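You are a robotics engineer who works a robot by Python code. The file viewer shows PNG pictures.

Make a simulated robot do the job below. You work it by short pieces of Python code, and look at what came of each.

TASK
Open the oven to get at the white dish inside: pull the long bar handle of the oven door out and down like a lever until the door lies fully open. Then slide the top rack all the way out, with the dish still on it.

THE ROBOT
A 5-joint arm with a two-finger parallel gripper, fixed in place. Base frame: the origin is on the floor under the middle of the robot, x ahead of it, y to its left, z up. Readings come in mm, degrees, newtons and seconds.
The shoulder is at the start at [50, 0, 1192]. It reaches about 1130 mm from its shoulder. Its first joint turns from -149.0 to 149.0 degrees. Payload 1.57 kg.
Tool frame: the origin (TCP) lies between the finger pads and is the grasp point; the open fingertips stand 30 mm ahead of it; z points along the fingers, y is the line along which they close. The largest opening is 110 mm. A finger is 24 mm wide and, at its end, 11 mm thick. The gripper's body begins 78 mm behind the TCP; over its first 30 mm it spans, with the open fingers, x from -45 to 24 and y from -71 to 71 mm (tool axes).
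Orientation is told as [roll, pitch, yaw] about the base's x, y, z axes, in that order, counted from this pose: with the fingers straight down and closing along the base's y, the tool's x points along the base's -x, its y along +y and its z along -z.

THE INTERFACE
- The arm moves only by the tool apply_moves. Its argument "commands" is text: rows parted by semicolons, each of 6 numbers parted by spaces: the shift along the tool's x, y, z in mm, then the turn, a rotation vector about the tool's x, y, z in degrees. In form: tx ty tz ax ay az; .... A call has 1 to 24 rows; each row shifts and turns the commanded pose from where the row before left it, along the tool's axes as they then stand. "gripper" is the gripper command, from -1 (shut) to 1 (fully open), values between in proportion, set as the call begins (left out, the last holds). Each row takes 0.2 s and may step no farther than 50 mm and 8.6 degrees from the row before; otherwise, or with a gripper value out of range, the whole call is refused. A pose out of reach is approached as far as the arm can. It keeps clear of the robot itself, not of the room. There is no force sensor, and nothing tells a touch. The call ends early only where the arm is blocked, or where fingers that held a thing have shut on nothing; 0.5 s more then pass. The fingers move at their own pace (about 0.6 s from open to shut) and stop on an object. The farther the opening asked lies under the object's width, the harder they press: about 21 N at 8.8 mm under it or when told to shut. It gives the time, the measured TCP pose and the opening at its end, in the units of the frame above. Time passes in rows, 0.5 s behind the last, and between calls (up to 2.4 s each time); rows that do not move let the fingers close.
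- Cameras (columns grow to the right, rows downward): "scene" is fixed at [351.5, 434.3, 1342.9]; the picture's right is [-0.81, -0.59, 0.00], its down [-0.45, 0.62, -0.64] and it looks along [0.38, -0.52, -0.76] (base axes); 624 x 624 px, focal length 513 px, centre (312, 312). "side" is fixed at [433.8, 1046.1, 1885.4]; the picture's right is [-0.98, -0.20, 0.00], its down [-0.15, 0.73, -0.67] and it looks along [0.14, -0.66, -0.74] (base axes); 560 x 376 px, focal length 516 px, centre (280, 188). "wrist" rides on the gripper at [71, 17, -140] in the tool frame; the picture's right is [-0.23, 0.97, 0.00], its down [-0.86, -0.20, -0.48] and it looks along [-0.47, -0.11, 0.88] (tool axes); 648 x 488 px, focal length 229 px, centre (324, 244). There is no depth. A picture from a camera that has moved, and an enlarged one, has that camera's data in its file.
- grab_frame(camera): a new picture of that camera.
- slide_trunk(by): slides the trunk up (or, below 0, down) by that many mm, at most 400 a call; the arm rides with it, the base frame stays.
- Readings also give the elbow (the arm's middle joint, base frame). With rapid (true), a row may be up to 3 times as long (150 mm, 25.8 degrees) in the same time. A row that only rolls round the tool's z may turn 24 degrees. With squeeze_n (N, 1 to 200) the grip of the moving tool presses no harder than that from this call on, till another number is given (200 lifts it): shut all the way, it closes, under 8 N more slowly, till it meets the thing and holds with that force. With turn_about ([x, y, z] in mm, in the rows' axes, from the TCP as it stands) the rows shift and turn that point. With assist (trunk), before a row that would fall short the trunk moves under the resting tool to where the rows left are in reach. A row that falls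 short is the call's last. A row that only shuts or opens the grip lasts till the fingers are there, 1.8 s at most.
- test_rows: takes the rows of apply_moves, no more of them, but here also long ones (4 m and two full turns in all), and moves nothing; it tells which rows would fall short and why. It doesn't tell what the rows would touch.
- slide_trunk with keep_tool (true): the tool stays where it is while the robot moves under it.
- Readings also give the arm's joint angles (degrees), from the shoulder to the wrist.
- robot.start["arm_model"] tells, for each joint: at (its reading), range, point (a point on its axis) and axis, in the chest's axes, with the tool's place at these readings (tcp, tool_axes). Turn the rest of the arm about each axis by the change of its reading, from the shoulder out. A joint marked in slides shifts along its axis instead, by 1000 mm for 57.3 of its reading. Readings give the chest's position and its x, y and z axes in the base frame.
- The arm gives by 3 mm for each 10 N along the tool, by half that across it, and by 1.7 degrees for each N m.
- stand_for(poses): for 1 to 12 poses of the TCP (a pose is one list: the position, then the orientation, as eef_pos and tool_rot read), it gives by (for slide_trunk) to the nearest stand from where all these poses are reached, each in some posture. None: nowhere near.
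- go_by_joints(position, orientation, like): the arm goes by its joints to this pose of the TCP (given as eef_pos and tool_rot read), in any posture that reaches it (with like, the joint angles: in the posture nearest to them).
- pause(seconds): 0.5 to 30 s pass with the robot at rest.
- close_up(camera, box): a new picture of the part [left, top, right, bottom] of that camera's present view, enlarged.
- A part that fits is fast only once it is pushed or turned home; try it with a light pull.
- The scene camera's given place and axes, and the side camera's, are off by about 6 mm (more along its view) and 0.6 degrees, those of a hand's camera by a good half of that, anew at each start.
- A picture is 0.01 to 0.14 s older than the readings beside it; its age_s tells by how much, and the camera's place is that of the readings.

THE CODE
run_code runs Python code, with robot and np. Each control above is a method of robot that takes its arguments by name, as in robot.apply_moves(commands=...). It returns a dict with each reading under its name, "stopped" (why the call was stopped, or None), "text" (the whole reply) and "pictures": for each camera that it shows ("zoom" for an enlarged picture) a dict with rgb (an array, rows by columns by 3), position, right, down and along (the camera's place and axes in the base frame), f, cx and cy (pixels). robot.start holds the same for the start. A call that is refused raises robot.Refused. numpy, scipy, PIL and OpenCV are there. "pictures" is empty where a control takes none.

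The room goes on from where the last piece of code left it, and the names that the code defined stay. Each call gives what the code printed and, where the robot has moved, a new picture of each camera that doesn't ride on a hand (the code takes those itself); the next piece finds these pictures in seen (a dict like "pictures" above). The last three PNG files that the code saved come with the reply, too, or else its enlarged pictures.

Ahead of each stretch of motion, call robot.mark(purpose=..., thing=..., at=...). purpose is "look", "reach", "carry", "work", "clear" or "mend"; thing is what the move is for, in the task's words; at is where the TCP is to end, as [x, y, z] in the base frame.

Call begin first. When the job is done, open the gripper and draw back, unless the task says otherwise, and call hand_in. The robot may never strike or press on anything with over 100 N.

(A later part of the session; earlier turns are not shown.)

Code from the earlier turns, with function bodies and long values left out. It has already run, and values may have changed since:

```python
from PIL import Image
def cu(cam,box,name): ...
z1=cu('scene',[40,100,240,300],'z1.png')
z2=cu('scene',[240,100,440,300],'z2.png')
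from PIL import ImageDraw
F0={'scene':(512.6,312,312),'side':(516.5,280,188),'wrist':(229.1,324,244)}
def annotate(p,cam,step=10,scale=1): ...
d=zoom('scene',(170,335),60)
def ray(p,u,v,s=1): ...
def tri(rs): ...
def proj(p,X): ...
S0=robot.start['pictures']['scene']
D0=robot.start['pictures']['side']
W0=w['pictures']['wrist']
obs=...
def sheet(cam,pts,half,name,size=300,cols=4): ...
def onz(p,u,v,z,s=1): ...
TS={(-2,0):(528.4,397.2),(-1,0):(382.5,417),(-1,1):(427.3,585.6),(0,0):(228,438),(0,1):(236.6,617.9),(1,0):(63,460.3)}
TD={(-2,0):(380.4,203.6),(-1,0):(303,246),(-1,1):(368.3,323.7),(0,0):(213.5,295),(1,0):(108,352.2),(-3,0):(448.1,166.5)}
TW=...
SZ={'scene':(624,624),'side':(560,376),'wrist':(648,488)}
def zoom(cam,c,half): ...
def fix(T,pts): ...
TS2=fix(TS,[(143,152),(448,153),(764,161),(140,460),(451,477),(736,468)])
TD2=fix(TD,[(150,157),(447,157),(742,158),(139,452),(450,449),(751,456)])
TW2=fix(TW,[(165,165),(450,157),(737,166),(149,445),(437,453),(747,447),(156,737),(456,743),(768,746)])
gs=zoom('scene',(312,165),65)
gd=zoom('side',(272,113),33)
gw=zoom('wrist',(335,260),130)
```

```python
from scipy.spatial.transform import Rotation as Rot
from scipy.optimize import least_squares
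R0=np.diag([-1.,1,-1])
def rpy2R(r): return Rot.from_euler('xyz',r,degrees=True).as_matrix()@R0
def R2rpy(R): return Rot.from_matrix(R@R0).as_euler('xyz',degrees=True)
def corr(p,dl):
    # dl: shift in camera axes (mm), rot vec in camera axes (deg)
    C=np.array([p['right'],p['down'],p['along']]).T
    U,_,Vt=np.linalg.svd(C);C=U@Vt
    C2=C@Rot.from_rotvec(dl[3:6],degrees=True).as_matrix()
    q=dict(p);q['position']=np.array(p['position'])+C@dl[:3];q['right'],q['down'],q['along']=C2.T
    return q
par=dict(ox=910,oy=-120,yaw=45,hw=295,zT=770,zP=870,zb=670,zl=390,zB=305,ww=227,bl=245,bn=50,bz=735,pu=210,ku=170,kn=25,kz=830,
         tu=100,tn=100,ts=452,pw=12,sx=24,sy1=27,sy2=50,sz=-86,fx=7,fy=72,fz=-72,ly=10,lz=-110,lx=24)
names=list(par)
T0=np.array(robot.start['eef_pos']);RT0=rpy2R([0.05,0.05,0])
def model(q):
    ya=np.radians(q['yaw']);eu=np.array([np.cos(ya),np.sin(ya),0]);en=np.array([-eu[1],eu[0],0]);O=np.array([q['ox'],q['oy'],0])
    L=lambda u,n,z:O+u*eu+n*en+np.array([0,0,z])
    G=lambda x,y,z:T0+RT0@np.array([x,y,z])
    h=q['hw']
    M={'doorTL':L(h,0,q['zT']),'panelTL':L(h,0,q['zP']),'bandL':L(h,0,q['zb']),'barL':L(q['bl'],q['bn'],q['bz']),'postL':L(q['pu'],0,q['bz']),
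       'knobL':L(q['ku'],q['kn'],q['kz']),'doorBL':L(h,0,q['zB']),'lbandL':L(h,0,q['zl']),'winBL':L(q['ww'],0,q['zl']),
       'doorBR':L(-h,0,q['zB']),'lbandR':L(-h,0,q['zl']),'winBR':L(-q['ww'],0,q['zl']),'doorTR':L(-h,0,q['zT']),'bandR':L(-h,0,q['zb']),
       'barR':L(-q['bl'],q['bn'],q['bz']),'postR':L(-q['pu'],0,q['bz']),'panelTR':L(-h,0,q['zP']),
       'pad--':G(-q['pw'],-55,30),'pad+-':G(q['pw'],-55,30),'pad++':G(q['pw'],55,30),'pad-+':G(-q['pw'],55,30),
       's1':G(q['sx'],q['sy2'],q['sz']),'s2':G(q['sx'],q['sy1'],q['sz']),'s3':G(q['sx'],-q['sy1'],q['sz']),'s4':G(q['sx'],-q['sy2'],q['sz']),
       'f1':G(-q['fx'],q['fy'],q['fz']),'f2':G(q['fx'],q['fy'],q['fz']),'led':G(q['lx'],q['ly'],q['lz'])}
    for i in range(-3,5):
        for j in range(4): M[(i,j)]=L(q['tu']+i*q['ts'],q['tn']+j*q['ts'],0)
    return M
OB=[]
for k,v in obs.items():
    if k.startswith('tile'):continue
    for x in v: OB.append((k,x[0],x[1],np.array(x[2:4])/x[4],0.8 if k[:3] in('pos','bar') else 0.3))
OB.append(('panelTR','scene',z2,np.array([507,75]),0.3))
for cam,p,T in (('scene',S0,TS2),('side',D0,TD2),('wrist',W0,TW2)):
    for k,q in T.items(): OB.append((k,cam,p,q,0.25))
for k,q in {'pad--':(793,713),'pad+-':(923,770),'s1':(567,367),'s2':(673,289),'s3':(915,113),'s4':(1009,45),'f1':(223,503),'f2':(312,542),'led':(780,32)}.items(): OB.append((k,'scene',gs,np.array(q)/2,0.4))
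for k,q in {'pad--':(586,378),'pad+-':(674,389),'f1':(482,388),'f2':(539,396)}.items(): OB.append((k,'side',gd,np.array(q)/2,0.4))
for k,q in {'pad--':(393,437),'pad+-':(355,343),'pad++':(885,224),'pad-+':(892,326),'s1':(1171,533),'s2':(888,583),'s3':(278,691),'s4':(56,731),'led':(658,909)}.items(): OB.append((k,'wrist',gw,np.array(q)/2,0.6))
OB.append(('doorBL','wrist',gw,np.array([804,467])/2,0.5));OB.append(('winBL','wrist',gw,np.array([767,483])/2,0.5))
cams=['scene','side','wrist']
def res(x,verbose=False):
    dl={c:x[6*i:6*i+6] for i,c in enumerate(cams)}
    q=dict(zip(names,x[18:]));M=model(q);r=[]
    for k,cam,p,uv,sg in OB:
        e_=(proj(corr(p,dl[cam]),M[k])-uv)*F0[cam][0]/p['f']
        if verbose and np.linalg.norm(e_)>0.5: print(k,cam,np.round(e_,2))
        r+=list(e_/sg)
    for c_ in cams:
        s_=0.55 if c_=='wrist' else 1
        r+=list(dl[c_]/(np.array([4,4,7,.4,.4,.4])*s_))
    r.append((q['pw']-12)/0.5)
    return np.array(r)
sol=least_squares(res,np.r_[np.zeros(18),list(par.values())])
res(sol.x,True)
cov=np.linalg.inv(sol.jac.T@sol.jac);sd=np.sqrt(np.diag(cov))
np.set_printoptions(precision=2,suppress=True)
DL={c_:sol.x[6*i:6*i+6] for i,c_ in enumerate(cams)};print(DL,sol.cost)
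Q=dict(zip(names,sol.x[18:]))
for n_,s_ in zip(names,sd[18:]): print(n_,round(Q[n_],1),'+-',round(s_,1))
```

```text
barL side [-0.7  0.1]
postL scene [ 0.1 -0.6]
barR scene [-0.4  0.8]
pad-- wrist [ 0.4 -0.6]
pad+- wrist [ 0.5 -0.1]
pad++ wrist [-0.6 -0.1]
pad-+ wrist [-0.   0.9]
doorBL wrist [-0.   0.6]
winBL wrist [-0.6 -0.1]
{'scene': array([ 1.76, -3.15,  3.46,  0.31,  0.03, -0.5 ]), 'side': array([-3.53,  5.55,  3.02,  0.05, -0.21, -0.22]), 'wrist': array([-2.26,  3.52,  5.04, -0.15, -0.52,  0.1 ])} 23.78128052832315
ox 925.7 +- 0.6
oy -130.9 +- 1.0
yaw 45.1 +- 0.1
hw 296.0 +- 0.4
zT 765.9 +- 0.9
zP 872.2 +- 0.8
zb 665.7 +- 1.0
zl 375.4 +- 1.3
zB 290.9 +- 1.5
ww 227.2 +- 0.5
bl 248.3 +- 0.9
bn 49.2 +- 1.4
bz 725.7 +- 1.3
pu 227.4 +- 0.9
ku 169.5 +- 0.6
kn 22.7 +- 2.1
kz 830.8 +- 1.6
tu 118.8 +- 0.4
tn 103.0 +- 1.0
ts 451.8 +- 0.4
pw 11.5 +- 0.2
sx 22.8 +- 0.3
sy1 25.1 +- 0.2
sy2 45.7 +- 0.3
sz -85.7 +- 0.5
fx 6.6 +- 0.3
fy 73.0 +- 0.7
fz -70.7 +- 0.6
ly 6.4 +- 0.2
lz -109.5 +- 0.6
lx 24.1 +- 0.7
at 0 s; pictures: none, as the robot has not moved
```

```python
ya=np.radians(Q['yaw']);EU=np.array([np.cos(ya),np.sin(ya),0]);EN=np.array([-EU[1],EU[0],0]);EZ=np.array([0,0,1.]);O=np.array([Q['ox'],Q['oy'],0])
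def L(u,n,z): return O+u*EU+n*EN+z*EZ
def toL(X): X=np.array(X)-O; return np.array([X@EU,X@EN,X[2]])
def toolR(phi,sgn=1,psi=0):
    p=np.radians(phi); z=-np.cos(p)*EN-np.sin(p)*EZ; x=-sgn*EU; y=np.cross(z,x)
    return np.array([x,y,z]).T@Rot.from_euler('y',psi,degrees=True).as_matrix()
def rows_from(p0,Ra,poses):
    out=[]
    for p,R in poses:
        t=Ra.T@(p-p0); r=Rot.from_matrix(Ra.T@R).as_rotvec(degrees=True)
        out.append(np.r_[t,r]);p0,Ra=p,R
    return np.array(out)
def fmt(rows): return '; '.join(' '.join(f'{v:.3f}' for v in r) for r in rows)
cur=(T0,rpy2R(robot.start['tool_rot']))
print(R2rpy(toolR(65)))
r=robot.test_rows(commands=fmt(rows_from(*cur,[(L(0,49+40,726+80),toolR(65)),(L(0,49,726),toolR(65))])));print(r['text'])
for z in (380,343,300,260,230):
    for phi in (30,40,90):
        r=robot.stand_for(poses=[list(map(float,np.r_[L(50,405,z),R2rpy(toolR(phi))]))]);print(z,phi,r['text'])
a2=zoom('side',(146,243),32); annotate(a2,'side',scale=2).save('a.png')
a3=zoom('side',(116,155),32); annotate(a3,'side',scale=2).save('b.png')
a4=zoom('side',(400,120),110); annotate(a4,'side',scale=2,step=20).save('c.png')
```

```text
[-25.     0.    45.06]
would fall short: row 1, 2 (row 1: the arm can't take that pose from this posture; short by 236.0 mm and 51.0 degrees; the last pose is in reach with the trunk moved by -250.0 mm; with assist the robot looks for a place from which the rows are in reach)
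380 30 by: None
380 40 by: None
380 90 by: None
343 30 by: None
343 40 by: None
343 90 by: None
300 30 by: None
300 40 by: None
300 90 by: None
260 30 by: None
260 40 by: None
260 90 by: None
230 30 by: None
230 40 by: None
230 90 by: None
at 0 s; pictures: scene, side, a.png, b.png, c.png
```

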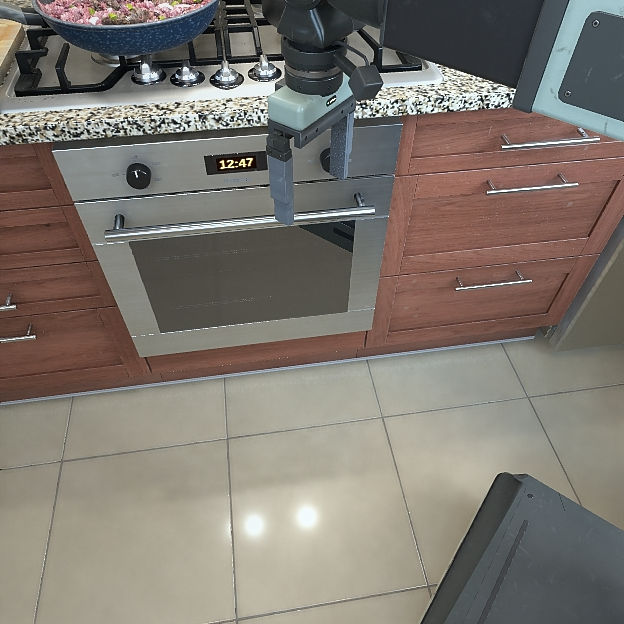

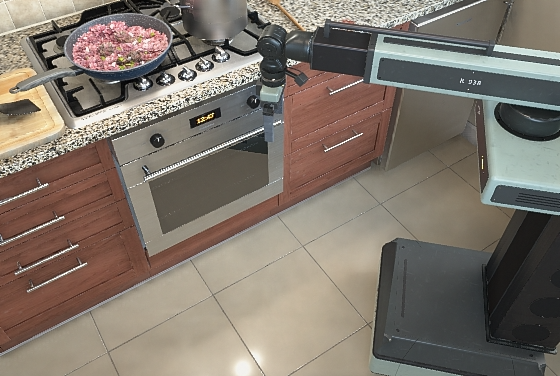

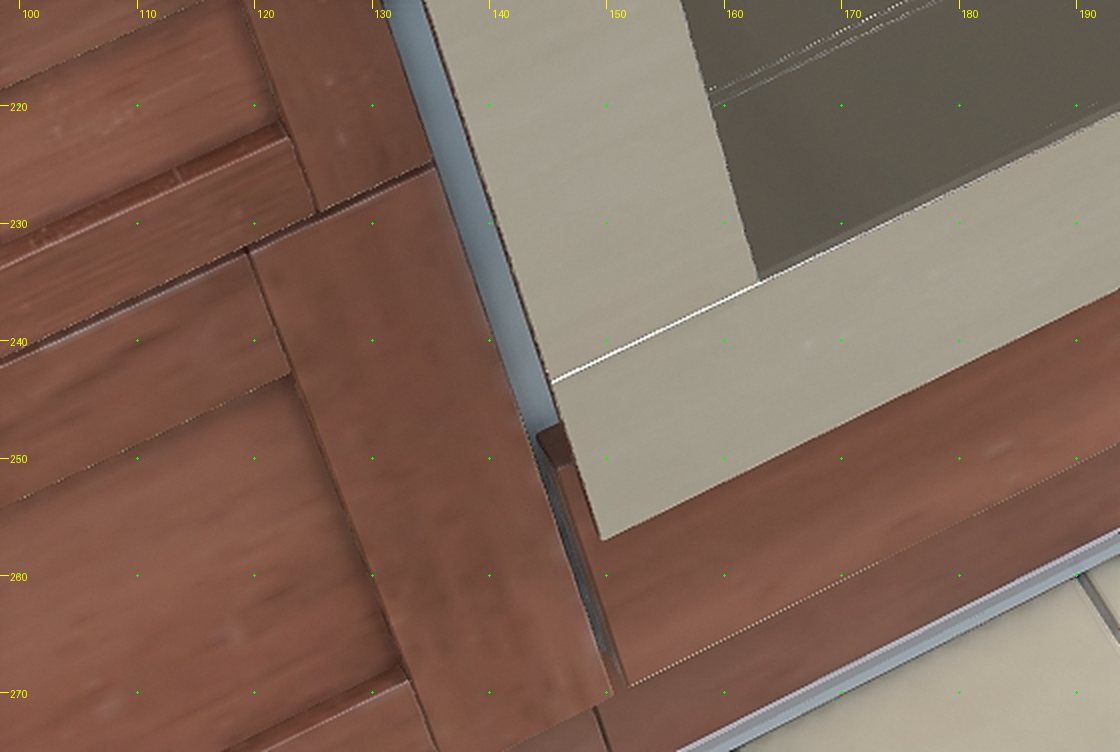

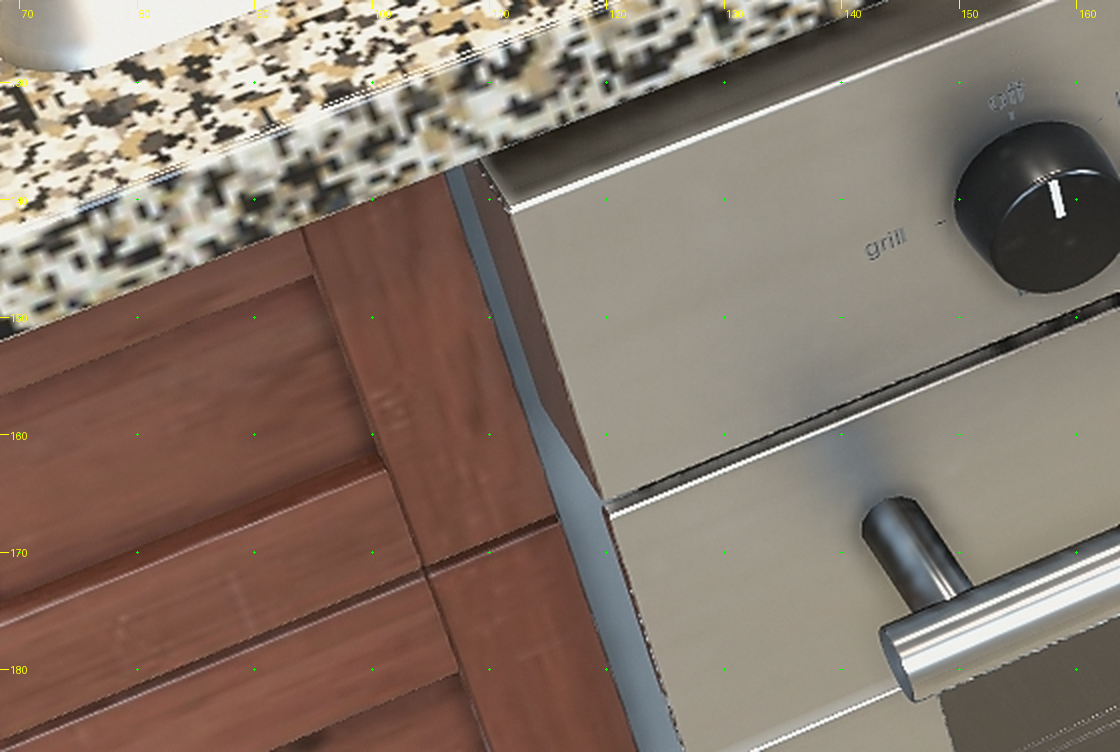

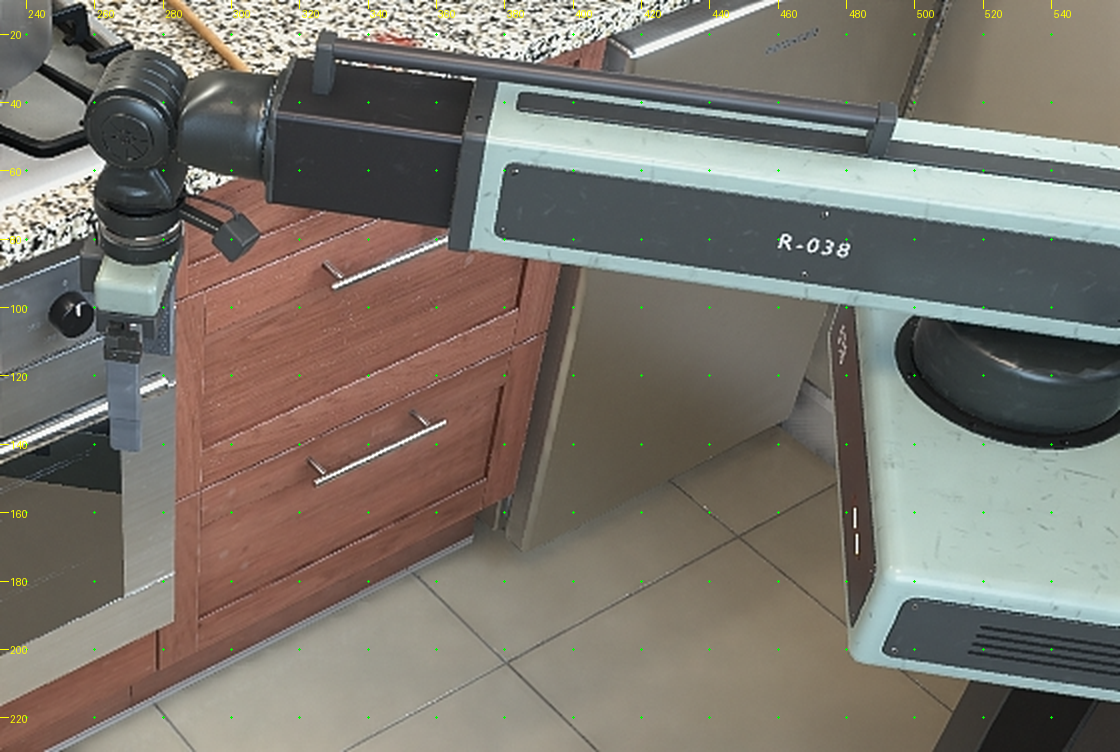

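```python
for dz in (10,20,30,40,50,60,80,120,-20,-30,-40,-50,-60,-80):
    print(dz,robot.test_rows(commands=f'0 0 {dz} 0 0 0')['text'])
for z in (726,650,600,550,500,450,400):
    for phi in (30,65):
        r=robot.stand_for(poses=[list(map(float,np.r_[L(50,200,z),R2rpy(toolR(phi))]))]);print(z,phi,round(z+238*np.sin(np.radians(phi))-1191.3),r['text'])
```

```text
10 would fall short: row 1 (row 1: the arm can't take that pose from this posture; short by 10.0 mm and 0.0 degrees; no clear posture reaches the last pose from here; with assist the robot looks for a place from which the rows are in reach)
20 would fall short: row 1 (row 1: the arm can't take that pose from this posture; short by 20.0 mm and 0.0 degrees; no clear posture reaches the last pose from here; with assist the robot looks for a place from which the rows are in reach)
30 would fall short: row 1 (row 1: the arm can't take that pose from this posture; short by 29.0 mm and 0.0 degrees; no clear posture reaches the last pose from here; with assist the robot looks for a place from which the rows are in reach)
40 would fall short: row 1 (row 1: the arm can't take that pose from this posture; short by 39.0 mm and 0.0 degrees; no clear posture reaches the last pose from here; with assist the robot looks for a place from which the rows are in reach)
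50 would fall short: row 1 (row 1: the arm can't take that pose from this posture; short by 49.0 mm and 0.0 degrees; the last pose is in reach with the trunk moved by -50.0 mm; with assist the robot looks for a place from which the rows are in reach)
60 would fall short: row 1 (row 1: the arm can't take that pose from this posture; short by 59.0 mm and 0.0 degrees; no clear posture reaches the last pose from here; with assist the robot looks for a place from which the rows are in reach)
80 would fall short: row 1 (row 1: the arm can't take that pose from this posture; short by 79.0 mm and 0.0 degrees; no clear posture reaches the last pose from here; with assist the robot looks for a place from which the rows are in reach)
120 would fall short: row 1 (row 1: the arm can't take that pose from this posture; short by 119.0 mm and 0.0 degrees; no clear posture reaches the last pose from here; with assist the robot looks for a place from which the rows are in reach)
-20 would fall short: row 1 (row 1: the arm can't take that pose from this posture; short by 20.0 mm and 0.0 degrees; no clear posture reaches the last pose from here; with assist the robot looks for a place from which the rows are in reach)
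-30 would fall short: row 1 (row 1: the arm can't take that pose from this posture; short by 31.0 mm and 0.0 degrees; no clear posture reaches the last pose from here; with assist the robot looks for a place from which the rows are in reach)
-40 would fall short: row 1 (row 1: the arm can't take that pose from this posture; short by 41.0 mm and 0.0 degrees; no clear posture reaches the last pose from here; with assist the robot looks for a place from which the rows are in reach)
-50 would fall short: row 1 (row 1: the arm can't take that pose from this posture; short by 51.0 mm and 0.0 degrees; the last pose is in reach with the trunk moved by 50.0 mm; with assist the robot looks for a place from which the rows are in reach)
-60 would fall short: row 1 (row 1: the arm can't take that pose from this posture; short by 61.0 mm and 0.0 degrees; no clear posture reaches the last pose from here; with assist the robot looks for a place from which the rows are in reach)
-80 would fall short: row 1 (row 1: the arm can't take that pose from this posture; short by 81.0 mm and 0.0 degrees; no clear posture reaches the last pose from here; with assist the robot looks for a place from which the rows are in reach)
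726 30 -346 by: None
726 65 -250 by: None
650 30 -422 by: None
650 65 -326 by: None
600 30 -472 by: None
600 65 -376 by: None
550 30 -522 by: None
550 65 -426 by: None
500 30 -572 by: None
500 65 -476 by: None
450 30 -622 by: None
450 65 -526 by: None
400 30 -672 by: None
400 65 -576 by: None
at 0 s; pictures: scene, side
```

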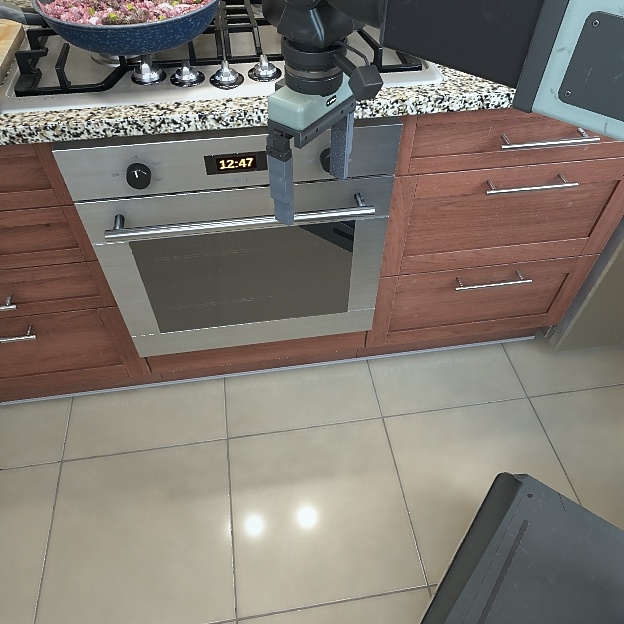

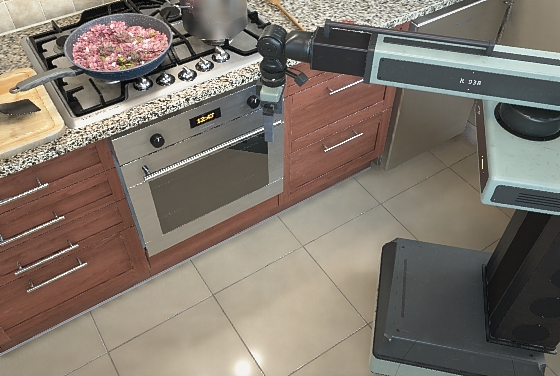

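```python
def cray(cam,p,u,v,s=1): return ray(corr(p,DL[cam]),u,v,s)
def onpl(cam,p,u,v,s,axis,val):
    o,dd=cray(cam,p,u,v,s);ax={'u':EU,'n':EN,'z':EZ}[axis]
    t=(val-(o-O)@ax)/(dd@ax);return toL(o+t*dd)
def ctri(*xs):
    X,r=tri([cray(*x) for x in xs]);return toL(X),r
np.set_printoptions(precision=1,suppress=True)
print('panel back lower corner',onpl('side',a3,542,408,2,'u',296))
print('cab corner',ctri(('side',a2,613,694,2),('scene',d,322,775,1.5)))
print('lower panel corner',ctri(('side',a2,630,686,2),('scene',d,341,772,1.5)))
print('cab joint',ctri(('side',a3,426,570,2),('scene',z1,63,330,1)))
for n_ in (-30,-35,-50): print('wood top',n_,onpl('side',a2,557,466,2,'n',n_),onpl('side',a2,537,434,2,'n',n_))
for n_ in (-10,-20): print('counter',onpl('side',a3,400,197,2,'n',n_),onpl('side',a3,400,80,2,'n',n_),onpl('scene',z1,300,110,1,'n',n_),onpl('scene',z1,300,58,1,'n',n_))
X,r=tri([cray('scene',S0,527,474),cray('side',D0,398,238)]);print('base corner',X,toL(X),r)
print('bar dia', np.linalg.norm(onpl('scene',gs,1130,1020,2,'n',49)-toL(S0['position']))*(1128-1020)/2/gs['f'])
print('shoulder',toL([50,0,1192]))
a=zoom('scene',(245,270),130);im=a['rgb'].astype(float);im=np.clip((im-55)*4,0,255);Image.fromarray(im.astype('uint8')).resize((936,936)).save('a.png')
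```

```text
panel back lower corner [296.  -48.2 765.2]
cab corner (array([301.9, -41.4, 154.5]), [0.1, 0.1])
lower panel corner (array([295.7, -42.4, 153.1]), [0.1, 0.1])
cab joint (array([338.2, -41.5, 733.9]), [0.0, 0.0])
wood top -30 [297.7 -30.  296.5] [300.4 -30.  316. ]
wood top -35 [296.9 -35.  290. ] [299.6 -35.  309.5]
wood top -50 [294.5 -50.  270.4] [297.3 -50.  290.1]
counter [318.1 -10.  880.2] [309.3 -10.  913.6] [159.1 -10.  883.1] [151.9 -10.  912.1]
counter [316.7 -20.  871.8] [307.8 -20.  905.5] [161.2 -20.  877.4] [153.8 -20.  906.8]
base corner [ 238.  -221.9  261.8] [-550.2  422.4  261.8] [1.0, 1.0]
bar dia 21.815445593147988
shoulder [-526.   712.3 1192. ]
at 0 s; pictures: a.png
```

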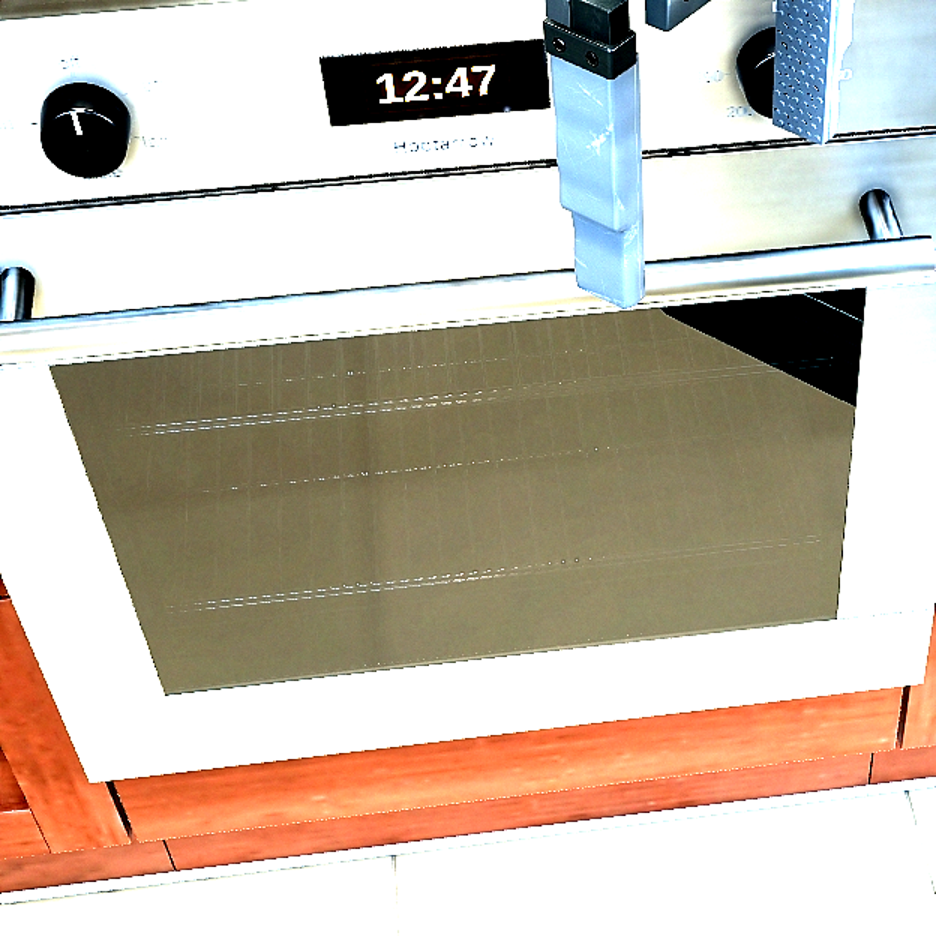

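```python
LW=238.0
def wrist_of(p,R): return p-LW*R[:,2]
def ik(p,R):
    Wc=wrist_of(p,R);az=np.arctan2(Wc[1],Wc[0]-50);r=np.hypot(Wc[1],Wc[0]-50)
    Rz=Rot.from_euler('z',az).as_matrix();Rl=Rz.T@R;z=Rl[:,2]
    j6=-np.degrees(np.arccos(z[0]));j5=np.degrees(np.arctan2(z[1],-z[2]))
    Rb=Rot.from_euler('x',j5,degrees=True).as_matrix()@Rot.from_euler('y',-(j6+90),degrees=True).as_matrix()@R0
    j7=Rot.from_matrix(Rb.T@Rl).as_rotvec(degrees=True)[2]
    return np.array([-np.degrees(az),(r-519.7)*0.0573,j5,j6,j7,Wc[2]])
print(ik(*cur))
def wpose(u,n,H,phi): 
    R=toolR(phi);return L(u,n,H)+LW*R[:,2],R
HN,HZ=-25.,310.
def doorpt(th,n,z,hn=None,hz=None):
    hn=HN if hn is None else hn;hz=HZ if hz is None else hz
    t=np.radians(th);a_,b_=n-hn,z-hz
    return np.array([hn+a_*np.cos(t)+b_*np.sin(t),hz-a_*np.sin(t)+b_*np.cos(t)])
def barpose(th,s,H,u=20):
    n,z=doorpt(th,Q['bn'],Q['bz']);phi=np.degrees(np.arcsin((H-z)/(LW+s)));R=toolR(phi)
    return L(u,n,z)-s*R[:,2],R,phi
for th in range(0,81,5):
    p,R,phi=barpose(th,10,506);print(th,toL(p),round(phi,1),'alpha',round(phi-90+th,1),ik(p,R))
def ease(N,a=0.25):
    t=np.linspace(0,1,401);v=np.minimum(1,np.minimum(t,1-t)/a+0.15);s=np.cumsum(v);s=(s-s[0])/(s[-1]-s[0])
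    return np.interp(np.arange(1,N+1)/N,t,s)
def wpath(a,b,N):
    Wa,Wb=wrist_of(*a),wrist_of(*b);rv=Rot.from_matrix(a[1].T@b[1]).as_rotvec();out=[]
    for s_ in ease(N):
        R=a[1]@Rot.from_rotvec(rv*s_).as_matrix();out.append((Wa+(Wb-Wa)*s_+LW*R[:,2],R))
    return out
H0=wrist_of(*cur)[2]
path=wpath(cur,wpose(20,320,H0,45),10)
rows=rows_from(*cur,path);print(rows,ik(*path[-1]))
print(robot.test_rows(commands=fmt(rows))['text'])
p2=path+[(path[-1][0]-12*EZ,path[-1][1])]
print(robot.test_rows(commands=fmt(rows_from(*cur,p2)))['text'])
p2=path+[(path[-1][0]-4*EZ,path[-1][1])]
print(robot.test_rows(commands=fmt(rows_from(*cur,p2)))['text'])
```

```text
[   2.2    6.4    0.1  -90.1   -2.2 1190.9]
0 [ 20.   53.9 716.8] -62.3 alpha -152.3 [   0.    14.5 -159.7  -70.8   41.6  506. ]
5 [ 20.   90.4 709.1] -58.6 alpha -143.6 [  -2.7   12.6 -155.7  -69.4   37.9  506. ]
10 [ 20.  126.2 698.4] -53.9 alpha -133.9 [  -5.8   10.6 -150.6  -68.1   33.4  506. ]
15 [ 20.  160.9 684.8] -48.7 alpha -123.7 [  -9.2    8.8 -144.5  -67.3   28.5  506. ]
20 [ 20.  194.2 668.4] -43.0 alpha -113.0 [ -12.8    7.2 -137.8  -67.1   23.3  506. ]
25 [ 20.  225.9 649.3] -37.0 alpha -102.0 [ -16.6    5.8 -130.6  -67.6   18.1  506. ]
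30 [ 20.  255.7 627.7] -30.8 alpha -90.8 [ -20.3    4.7 -123.2  -68.9   13.3  506. ]
35 [ 20.  283.3 603.8] -24.3 alpha -79.3 [ -23.8    3.8 -115.8  -70.7    9.1  506. ]
40 [ 20.  308.6 577.7] -17.5 alpha -67.5 [ -27.1    3.1 -108.4  -72.9    5.6  506. ]
45 [ 20.  331.2 549.6] -10.6 alpha -55.6 [ -30.     2.6 -100.9  -75.2    2.8  506. ]
50 [ 20.  351.1 519.7] -3.3 alpha -43.3 [-32.3   2.3 -93.4 -77.3   0.7 506. ]
55 [ 20.  368.  488.3] 4.3 alpha -30.7 [-34.    2.1 -85.7 -79.   -0.8 506. ]
60 [ 20.  381.9 455.6] 12.2 alpha -17.8 [-34.9   2.  -77.6 -80.1  -2.2 506. ]
65 [ 20.  392.4 421.9] 20.7 alpha -4.3 [-35.    2.  -69.  -80.6  -3.6 506. ]
70 [ 20.  399.6 387.4] 29.9 alpha 9.9 [-34.    2.1 -59.6 -80.5  -5.5 506. ]
75 [ 20.  403.3 352.3] 40.2 alpha 25.2 [-31.9   2.3 -49.  -80.   -8.6 506. ]
80 [ 20.  403.3 317. ] 52.6 alpha 42.6 [-28.3   2.9 -36.2 -79.9 -13.4 506. ]
[[ -4.7  -1.8  -0.1   1.9  -0.8  -1.8]
 [-10.7  -3.9  -1.    3.9  -1.6  -3.9]
 [-15.5  -5.4  -2.5   5.2  -2.2  -5.2]
 [-17.   -6.2  -3.7   5.2  -2.2  -5.2]
 [-18.5  -7.2  -4.8   5.2  -2.2  -5.2]
 [-19.8  -8.4  -5.6   5.2  -2.2  -5.2]
 [-21.1  -9.8  -6.3   5.2  -2.2  -5.2]
 [-22.2 -11.3  -6.8   5.2  -2.2  -5.2]
 [-17.2  -9.8  -5.1   3.9  -1.6  -3.9]
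 [ -8.1  -5.1  -2.3   1.8  -0.7  -1.8]] [  -9.4    8.7  -39.1  -65.6  -26.9 1190.9]
every row is in reach
would fall short: row 11 (row 11: the arm can't take that pose from this posture; short by 13.0 mm and 0.0 degrees; no clear posture reaches the last pose from here; with assist the robot looks for a place from which the rows are in reach)
would fall short: row 11 (row 11: the arm can't take that pose from this posture; short by 4.0 mm and 0.0 degrees; no clear posture reaches the last pose from here; with assist the robot looks for a place from which the rows are in reach)
at 0 s; pictures: scene, side
```

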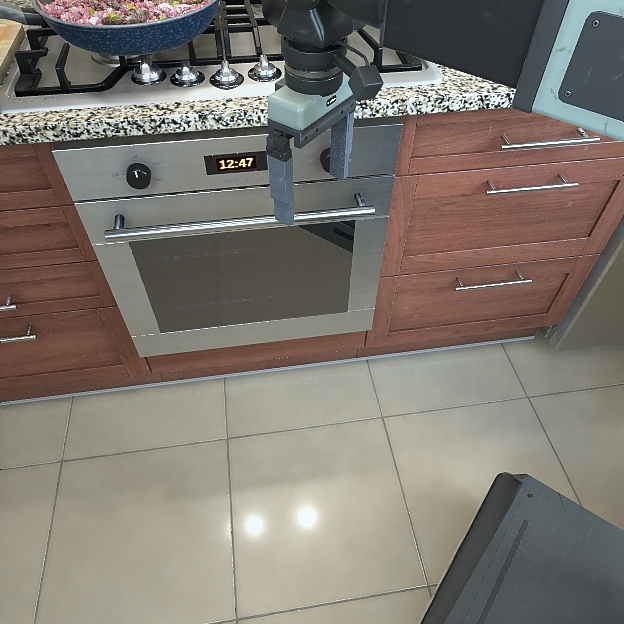

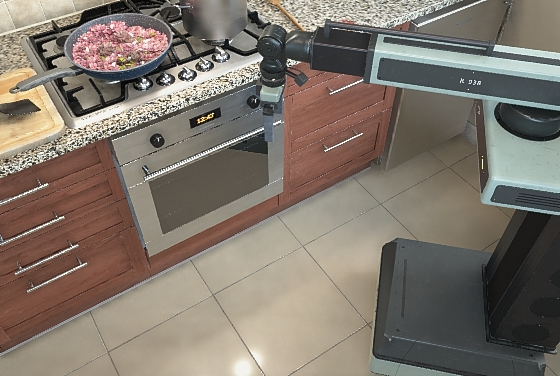

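```python
LOG=[]
def gcmd(wd): return float(np.clip(2*wd/110-1,-1,1))
def meas(r): return np.array(r['eef_pos'],float),rpy2R(r['tool_rot'])
def report(r):
    global last
    last=r;LOG.append(r);p,R=meas(r)
    print(r['text']);print('stopped',r['stopped'])
    print('local',toL(p),'phi',round(np.degrees(np.arctan2(-R[2,2],-R[:,2]@EN)),2),'wrist',toL(wrist_of(p,R)),'err(tool)',cur[1].T@(p-cur[0]),Rot.from_matrix(cur[1].T@R).as_rotvec(degrees=True))
def go(path,**kw):
    global cur
    rows=rows_from(*cur,path)
    r=robot.apply_moves(commands=fmt(rows),**kw);cur=path[-1];report(r);return r
path[-1]=(path[-1][0]-15*EZ,path[-1][1])
robot.mark(purpose='reach',thing='long bar handle of the oven door',at=[float(v) for v in L(20,49,726)])
r=go(path,gripper=gcmd(46))
print(r['pictures'].keys())
```

```text
clock: 2.5
eef_pos: [825.2, -15.7, 1019.2]
tool_rot: [-43.5, -0.4, 43.5]
grip_width: 46.1
joint angles: [-8.8, 0.0, 0.0, 8.6, -37.8, -66.7, -26.4]
elbow: [613.8, 89.3, 1191.8]
out of reach, approached as far as the arm can: row 10 (row 10: the arm can't take that pose from this posture; short by 13.0 mm and 2.0 degrees)
joints allow a turn about the tool's z of: [190.0, -140.0]
trunk travel left (down, up): [-687.0, 283.0]
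chest position: [0.7, -0.3, 1191.3]
chest axes: [[1.0, 0.0, 0.0], [0.0, 1.0, 0.0], [0.0, 0.0, 1.0]]
stopped None
local [  10.6  152.5 1019.2] phi 46.5 wrist [  13.8  316.3 1191.8] err(tool) [ 9.4 -7.6 -8.7] [-1.5  0.8  1.4]
dict_keys([])
at 2 s; pictures: scene, side
```

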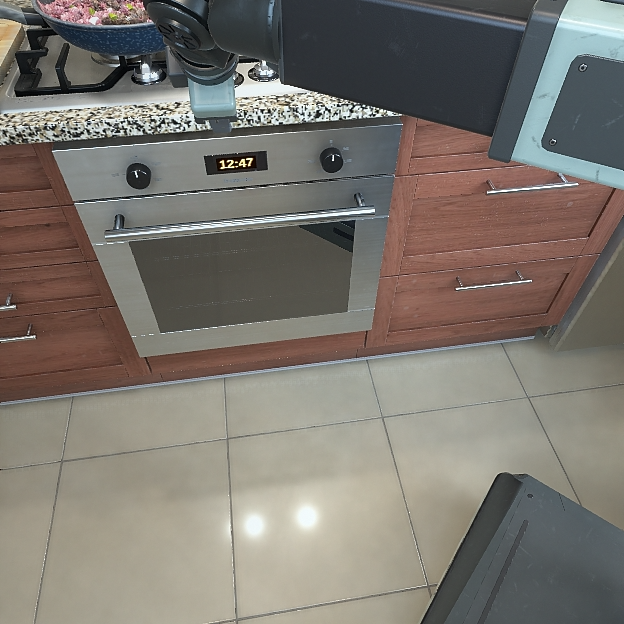

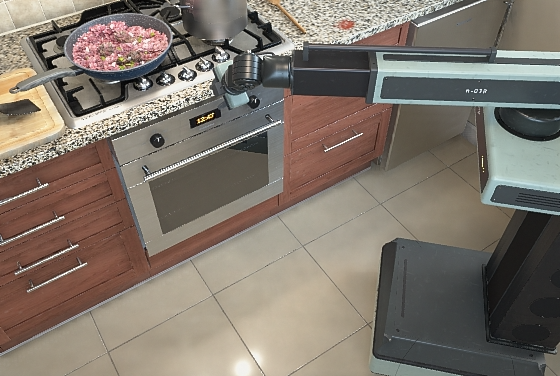

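```python
cur=meas(last)
def trunk(by):
    global cur
    r=robot.slide_trunk(by=float(by));cur=(cur[0]+by*EZ,cur[1]);report(r);return r
robot.mark(purpose='reach',thing='long bar handle of the oven door',at=[float(v) for v in L(20,49,726)])
r=trunk(-300)
W1=robot.grab_frame(camera='wrist')['pictures']['wrist']
def overlay(cam,p,segs,name,scale=2):
    im=Image.fromarray(p['rgb']);im=im.resize((int(im.width*scale),int(im.height*scale)),Image.LANCZOS);dr=ImageDraw.Draw(im);pc=corr(p,DL[cam])
    for sg in segs:
        pts=[tuple(proj(pc,X)*scale) for X in sg if (X-pc['position'])@pc['along']>5]
        if len(sg)==1 and pts: x,y=pts[0];dr.ellipse([x-3,y-3,x+3,y+3],outline=(255,0,0))
        else:
            for x,y in pts: dr.ellipse([x-1,y-1,x+1,y+1],fill=(255,0,0))
    im.save(name)
M=model(Q)
line=lambda a,b,N=40:[a+(b-a)*t for t in np.linspace(0,1,N)]
ovsegs=[[M[k]] for k in M if isinstance(k,tuple) or k[:3] in('doo','pan','ban','bar','pos','kno','lba','win')]+[line(M['barL'],M['barR'])]
overlay('wrist',W1,ovsegs,'a.png')
```

```text
clock: 6.3
eef_pos: [825.1, -14.3, 719.4]
tool_rot: [-43.5, -0.5, 43.5]
grip_width: 46.1
joint angles: [-8.8, 0.0, 0.0, 8.6, -37.8, -66.7, -26.4]
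elbow: [611.2, 89.7, 890.8]
trunk travel left (down, up): [-387.0, 583.0]
chest position: [-0.5, 0.2, 890.2]
chest axes: [[1.0, 0.0, -0.0001], [0.0, 1.0, 0.0], [0.0001, 0.0, 1.0]]
stopped None
local [ 11.5 153.5 719.4] phi 46.5 wrist [ 14.4 317.4 892. ] err(tool) [-0.9  0.7 -0.9] [ 0.  -0.1  0.1]
at 6 s; pictures: scene, side, a.png
```

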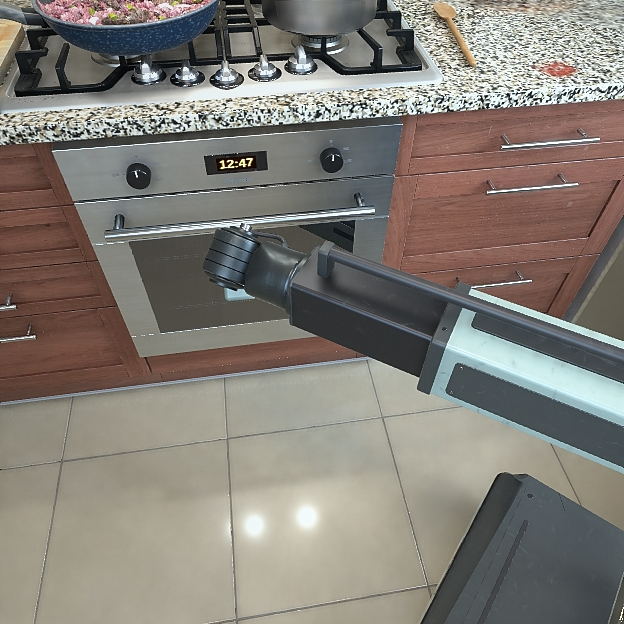

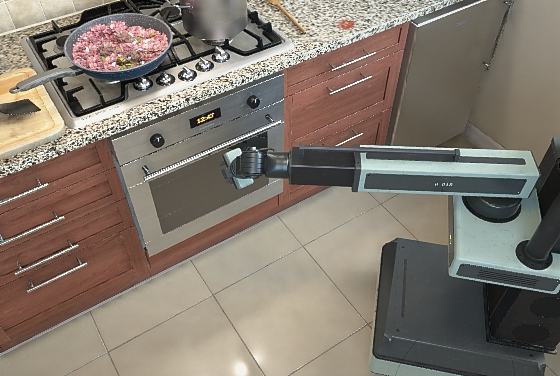

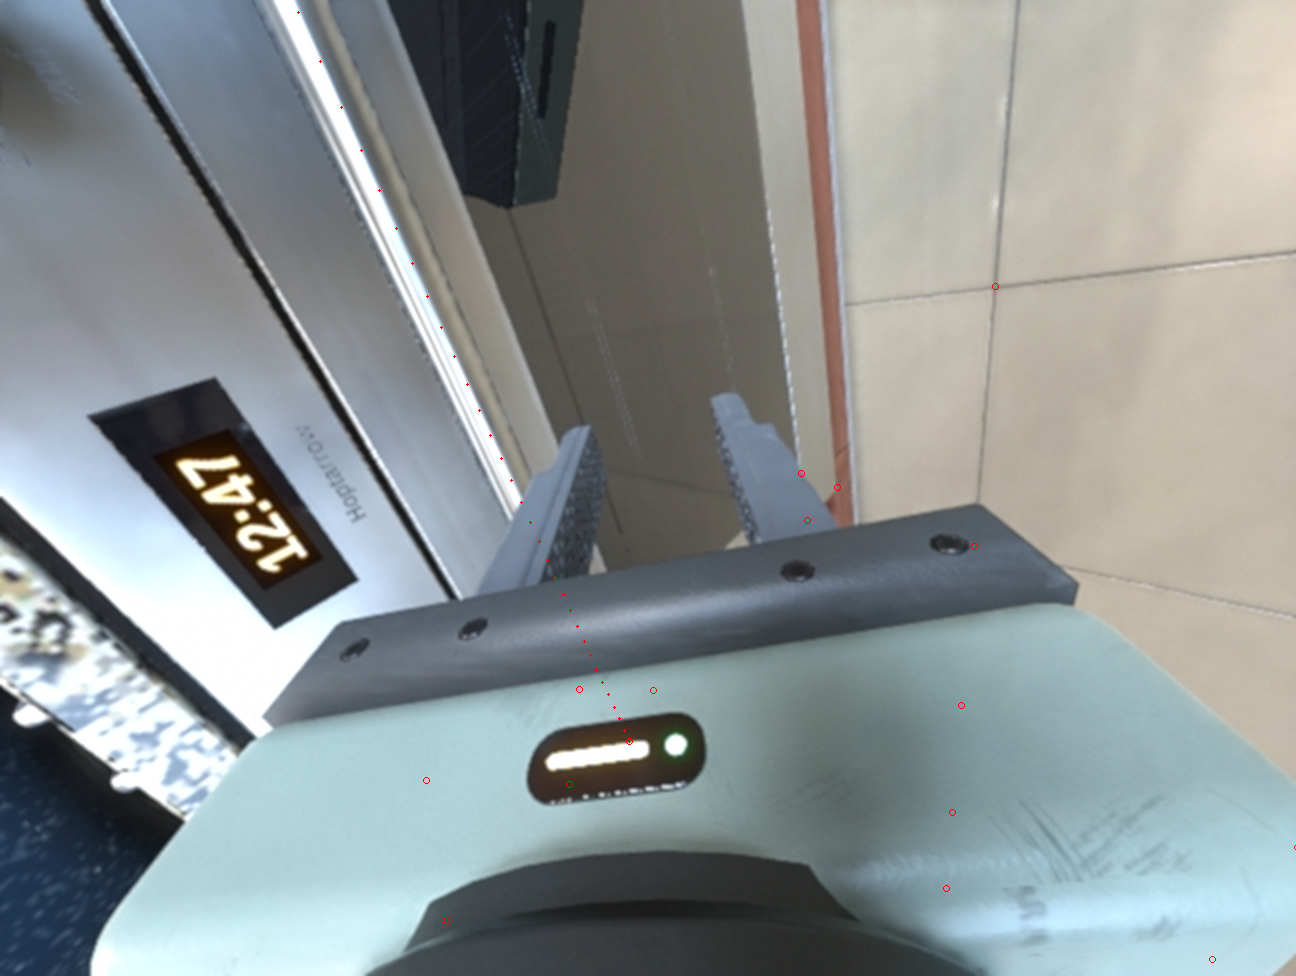

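```python
import itertools
def sim(sfun,th1=75,H=505.5,T=6.,N0=21,combos=None,th0=0):
    C=np.array(combos,float);mu,F,dn,dz=C.T;K=len(C)
    hn=HN+dn;hz=HZ+dz;a_=(Q['bn']-hn)/1e3;b_=(Q['bz']-hz)/1e3;hn=hn/1e3;hz=hz/1e3
    dt=2.5e-4;th=np.full(K,np.radians(th0));om=np.zeros(K);ey=np.zeros(K);ez=np.zeros(K);vy=np.zeros(K);vz=np.zeros(K)
    kc=2e4;rb=.011;h=np.full(K,rb-N0/kc);vh=np.zeros(K);f1=np.zeros(K);f2=np.zeros(K);out=[];prev=None
    n=int(T/dt)
    for i in range(n+1):
        tc=th0+(th1-th0)*i/n;s=sfun(tc);c=doorpt(tc,Q['bn'],Q['bz']);ph=np.arcsin((H-c[1])/(LW+s))
        Z=np.array([-np.cos(ph),-np.sin(ph)]);Y=np.array([-np.sin(ph),np.cos(ph)]) # Y toward the upper pad
        tcp=(c-s*Z)/1e3
        rx=a_*np.cos(th)+b_*np.sin(th);rz=-a_*np.sin(th)+b_*np.cos(th)
        dx=hn+rx-tcp[0];dzz=hz+rz-tcp[1]
        y=dx*Y[0]+dzz*Y[1]-ey;sz=dx*Z[0]+dzz*Z[1]-ez;al=ph+th
        N1=np.maximum(0,kc*(y+rb-h));N2=np.maximum(0,kc*(-y+rb-h));ok=sz<.03;N1*=ok;N2*=ok
        if prev is not None:
            f1=np.clip(f1-kc*((sz-prev[0])-rb*(al-prev[1])),-mu*N1,mu*N1);f2=np.clip(f2-kc*((sz-prev[0])+rb*(al-prev[1])),-mu*N2,mu*N2)
        prev=(sz,al)
        Fy=N2-N1;Fz=f1+f2;Fx_=Fy*Y[0]+Fz*Z[0];Fz_=Fy*Y[1]+Fz*Z[1]
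        tq=Fx_*rz-Fz_*rx+(f2-f1)*rb-0.5*om
        om=om+dt*tq/0.4;om=np.sign(om)*np.maximum(0,abs(om)-dt*F*.43/0.4);th=th+dt*om;om=np.where(th<0,0,om);th=np.maximum(th,0)
        vy+=dt*(-Fy-6667*ey-200*vy)/2;vz+=dt*(-Fz-3333*ez-150*vz)/2;ey=ey+dt*vy;ez=ez+dt*vz
        vh+=dt*(N1+N2-2*N0-200*vh)/.3;h=np.maximum(0,h+dt*vh)
        if i%(n//30)==0: out.append(np.c_[np.hypot(Fy,Fz),sz*1e3,np.degrees(th),2e3*h])
    return np.array(out)
combos=list(itertools.product((0.7,1.0,1.6),(3,12),(-3,3),(0,)))
for nm,sf in (('const10',lambda t:10),('9-2-18',lambda t:np.interp(t,[0,18,30,75],[9,2,2,18])),('9-2-12',lambda t:np.interp(t,[0,18,30,55,75],[9,2,2,12,16]))):
    o=sim(sf,combos=combos);print(nm)
    for k,c_ in enumerate(combos): print(c_,'Fmax %.0f at %.0f'%(o[:,k,0].max(),o[o[:,k,0].argmax(),k,2]),'s',o[::4,k,1],'th %.1f'%o[-1,k,2],'open %.0f'%o[:,k,3].max())
```

```text
const10
(0.7, 3, -3, 0) Fmax 29 at 38 s [10.   9.3  8.1  4.   2.1  6.8 11.2 13.1] th 74.8 open 20
(0.7, 3, 3, 0) Fmax 49 at 41 s [10.  11.1 14.6 19.  22.8 19.2 14.4  9.7] th 75.0 open 20
(0.7, 12, -3, 0) Fmax 42 at 46 s [10.   9.7 12.5 17.  21.2 23.9 18.8 14.2] th 74.6 open 20
(0.7, 12, 3, 0) Fmax 52 at 46 s [10.  11.4 15.6 20.1 23.9 22.4 13.2  9.1] th 74.8 open 30
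(1.0, 3, -3, 0) Fmax 41 at 43 s [10.   9.   7.3  2.8 -1.1  1.8  6.4 11.1] th 74.8 open 20
(1.0, 3, 3, 0) Fmax 58 at 47 s [10.  10.8 14.2 18.7 22.7 23.9 18.6 13.7] th 75.2 open 20
(1.0, 12, -3, 0) Fmax 44 at 51 s [10.   8.7 10.7 15.2 19.5 23.2 20.7 15.8] th 74.6 open 20
(1.0, 12, 3, 0) Fmax 56 at 48 s [10.  10.4 14.5 19.2 23.2 26.5 16.7 11.8] th 74.9 open 30
(1.6, 3, -3, 0) Fmax 54 at 48 s [10.   8.5  6.4  1.7 -2.5 -4.   1.2  6. ] th 74.5 open 20
(1.6, 3, 3, 0) Fmax 65 at 52 s [10.  10.3 13.6 18.4 22.7 26.  22.6 17.4] th 75.4 open 20
(1.6, 12, -3, 0) Fmax 42 at 57 s [10.   8.4  7.9 12.1 16.8 20.7 23.1 18. ] th 74.6 open 20
(1.6, 12, 3, 0) Fmax 69 at 54 s [10.   9.2 13.2 18.1 22.4 25.8 25.1 19.6] th 75.3 open 28
9-2-18
(0.7, 3, -3, 0) Fmax 34 at 45 s [ 9.   6.3  2.5 -1.9 -4.3  1.   6.4 11.4] th 74.4 open 20
(0.7, 3, 3, 0) Fmax 38 at 42 s [ 9.   6.5  6.6 11.1 15.3 14.1 11.4 14.2] th 75.1 open 20
(0.7, 12, -3, 0) Fmax 26 at 52 s [ 9.   6.5  4.1  8.7 13.2 17.4 18.5 20.5] th 74.5 open 20
(0.7, 12, 3, 0) Fmax 50 at 46 s [ 9.   6.7  8.6 13.4 17.5 19.2 14.6 15.4] th 74.8 open 22
(1.0, 3, -3, 0) Fmax 46 at 48 s [ 9.   6.5  2.7 -1.7 -5.9 -2.9  2.5  7.6] th 74.3 open 20
(1.0, 3, 3, 0) Fmax 40 at 47 s [ 9.   6.7  6.1 10.8 15.  17.5 13.  14.5] th 75.1 open 20
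(1.0, 12, -3, 0) Fmax 23 at 57 s [ 9.   6.7  3.1  7.  11.6 15.9 20.2 21.4] th 74.6 open 20
(1.0, 12, 3, 0) Fmax 49 at 49 s [ 9.   6.9  7.3 12.2 16.4 20.1 17.4 16.3] th 74.9 open 20
(1.6, 3, -3, 0) Fmax 60 at 50 s [ 9.   7.   3.2 -1.1 -5.7 -7.4 -1.6  3.9] th 74.1 open 20
(1.6, 3, 3, 0) Fmax 41 at 52 s [ 9.   7.2  5.5 10.4 14.9 18.7 17.2 15.1] th 75.1 open 20
(1.6, 12, -3, 0) Fmax 19 at 67 s [ 9.   7.   3.6  4.5  9.3 13.8 18.2 22.9] th 74.6 open 20
(1.6, 12, 3, 0) Fmax 46 at 52 s [ 9.   7.3  5.7 10.8 15.4 19.1 21.3 17.9] th 74.9 open 20
9-2-12
(0.7, 3, -3, 0) Fmax 36 at 45 s [ 9.   6.3  2.5 -1.9 -4.3  1.9  7.4 12.2] th 74.6 open 20
(0.7, 3, 3, 0) Fmax 36 at 42 s [ 9.   6.5  6.6 11.1 15.3 14.3 11.8 12.9] th 75.0 open 20
(0.7, 12, -3, 0) Fmax 24 at 54 s [ 9.   6.5  4.1  8.7 13.2 17.5 18.9 19.3] th 74.6 open 20
(0.7, 12, 3, 0) Fmax 49 at 47 s [ 9.   6.7  8.6 13.4 17.5 19.7 15.1 14.1] th 74.8 open 21
(1.0, 3, -3, 0) Fmax 49 at 48 s [ 9.   6.5  2.7 -1.7 -5.9 -2.7  3.4  8.4] th 74.4 open 20
(1.0, 3, 3, 0) Fmax 38 at 47 s [ 9.   6.7  6.1 10.8 15.  17.7 13.2 13.3] th 75.1 open 20
(1.0, 12, -3, 0) Fmax 22 at 59 s [ 9.   6.7  3.1  7.  11.6 16.  20.2 20.1] th 74.6 open 20
(1.0, 12, 3, 0) Fmax 46 at 49 s [ 9.   6.9  7.3 12.2 16.4 20.2 17.8 15. ] th 74.9 open 20
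(1.6, 3, -3, 0) Fmax 63 at 50 s [ 9.   7.   3.2 -1.1 -5.8 -7.4 -1.6  3.7] th 74.2 open 20
(1.6, 3, 3, 0) Fmax 38 at 52 s [ 9.   7.2  5.5 10.4 14.9 18.7 17.4 13.9] th 75.1 open 20
(1.6, 12, -3, 0) Fmax 20 at 67 s [ 9.   7.   3.6  4.5  9.3 13.9 18.2 21.7] th 74.6 open 20
(1.6, 12, 3, 0) Fmax 44 at 57 s [ 9.   7.3  5.7 10.8 15.4 19.1 21.6 16.8] th 74.9 open 20
at 6 s; pictures: none, as the robot has not moved
```

```python
robot.mark(purpose='reach',thing='long bar handle of the oven door',at=[float(v) for v in L(20,49,726)])
r=trunk(-387)
W2=robot.grab_frame(camera='wrist')['pictures']['wrist']
overlay('wrist',W2,ovsegs+[line(M['doorBL'],M['doorBR']),line(M['lbandL'],M['lbandR'])],'a.png')
```

```text
clock: 11.1
eef_pos: [826.1, -14.3, 333.3]
tool_rot: [-43.4, -0.5, 43.5]
grip_width: 46.1
joint angles: [-8.8, 0.0, 0.0, 8.6, -37.8, -66.7, -26.4]
elbow: [612.0, 87.7, 504.3]
trunk travel left (down, up): [0.0, 970.0]
chest position: [0.5, -1.0, 504.9]
chest axes: [[1.0, 0.0, -0.0001], [0.0, 1.0, 0.0], [0.0001, 0.0, 1.0]]
stopped None
local [ 12.2 152.8 333.3] phi 46.6 wrist [ 15.1 316.3 506.2] err(tool) [-1.6 -0.5 -1.1] [-0.1 -0.1  0.1]
at 11 s; pictures: scene, side, a.png
```

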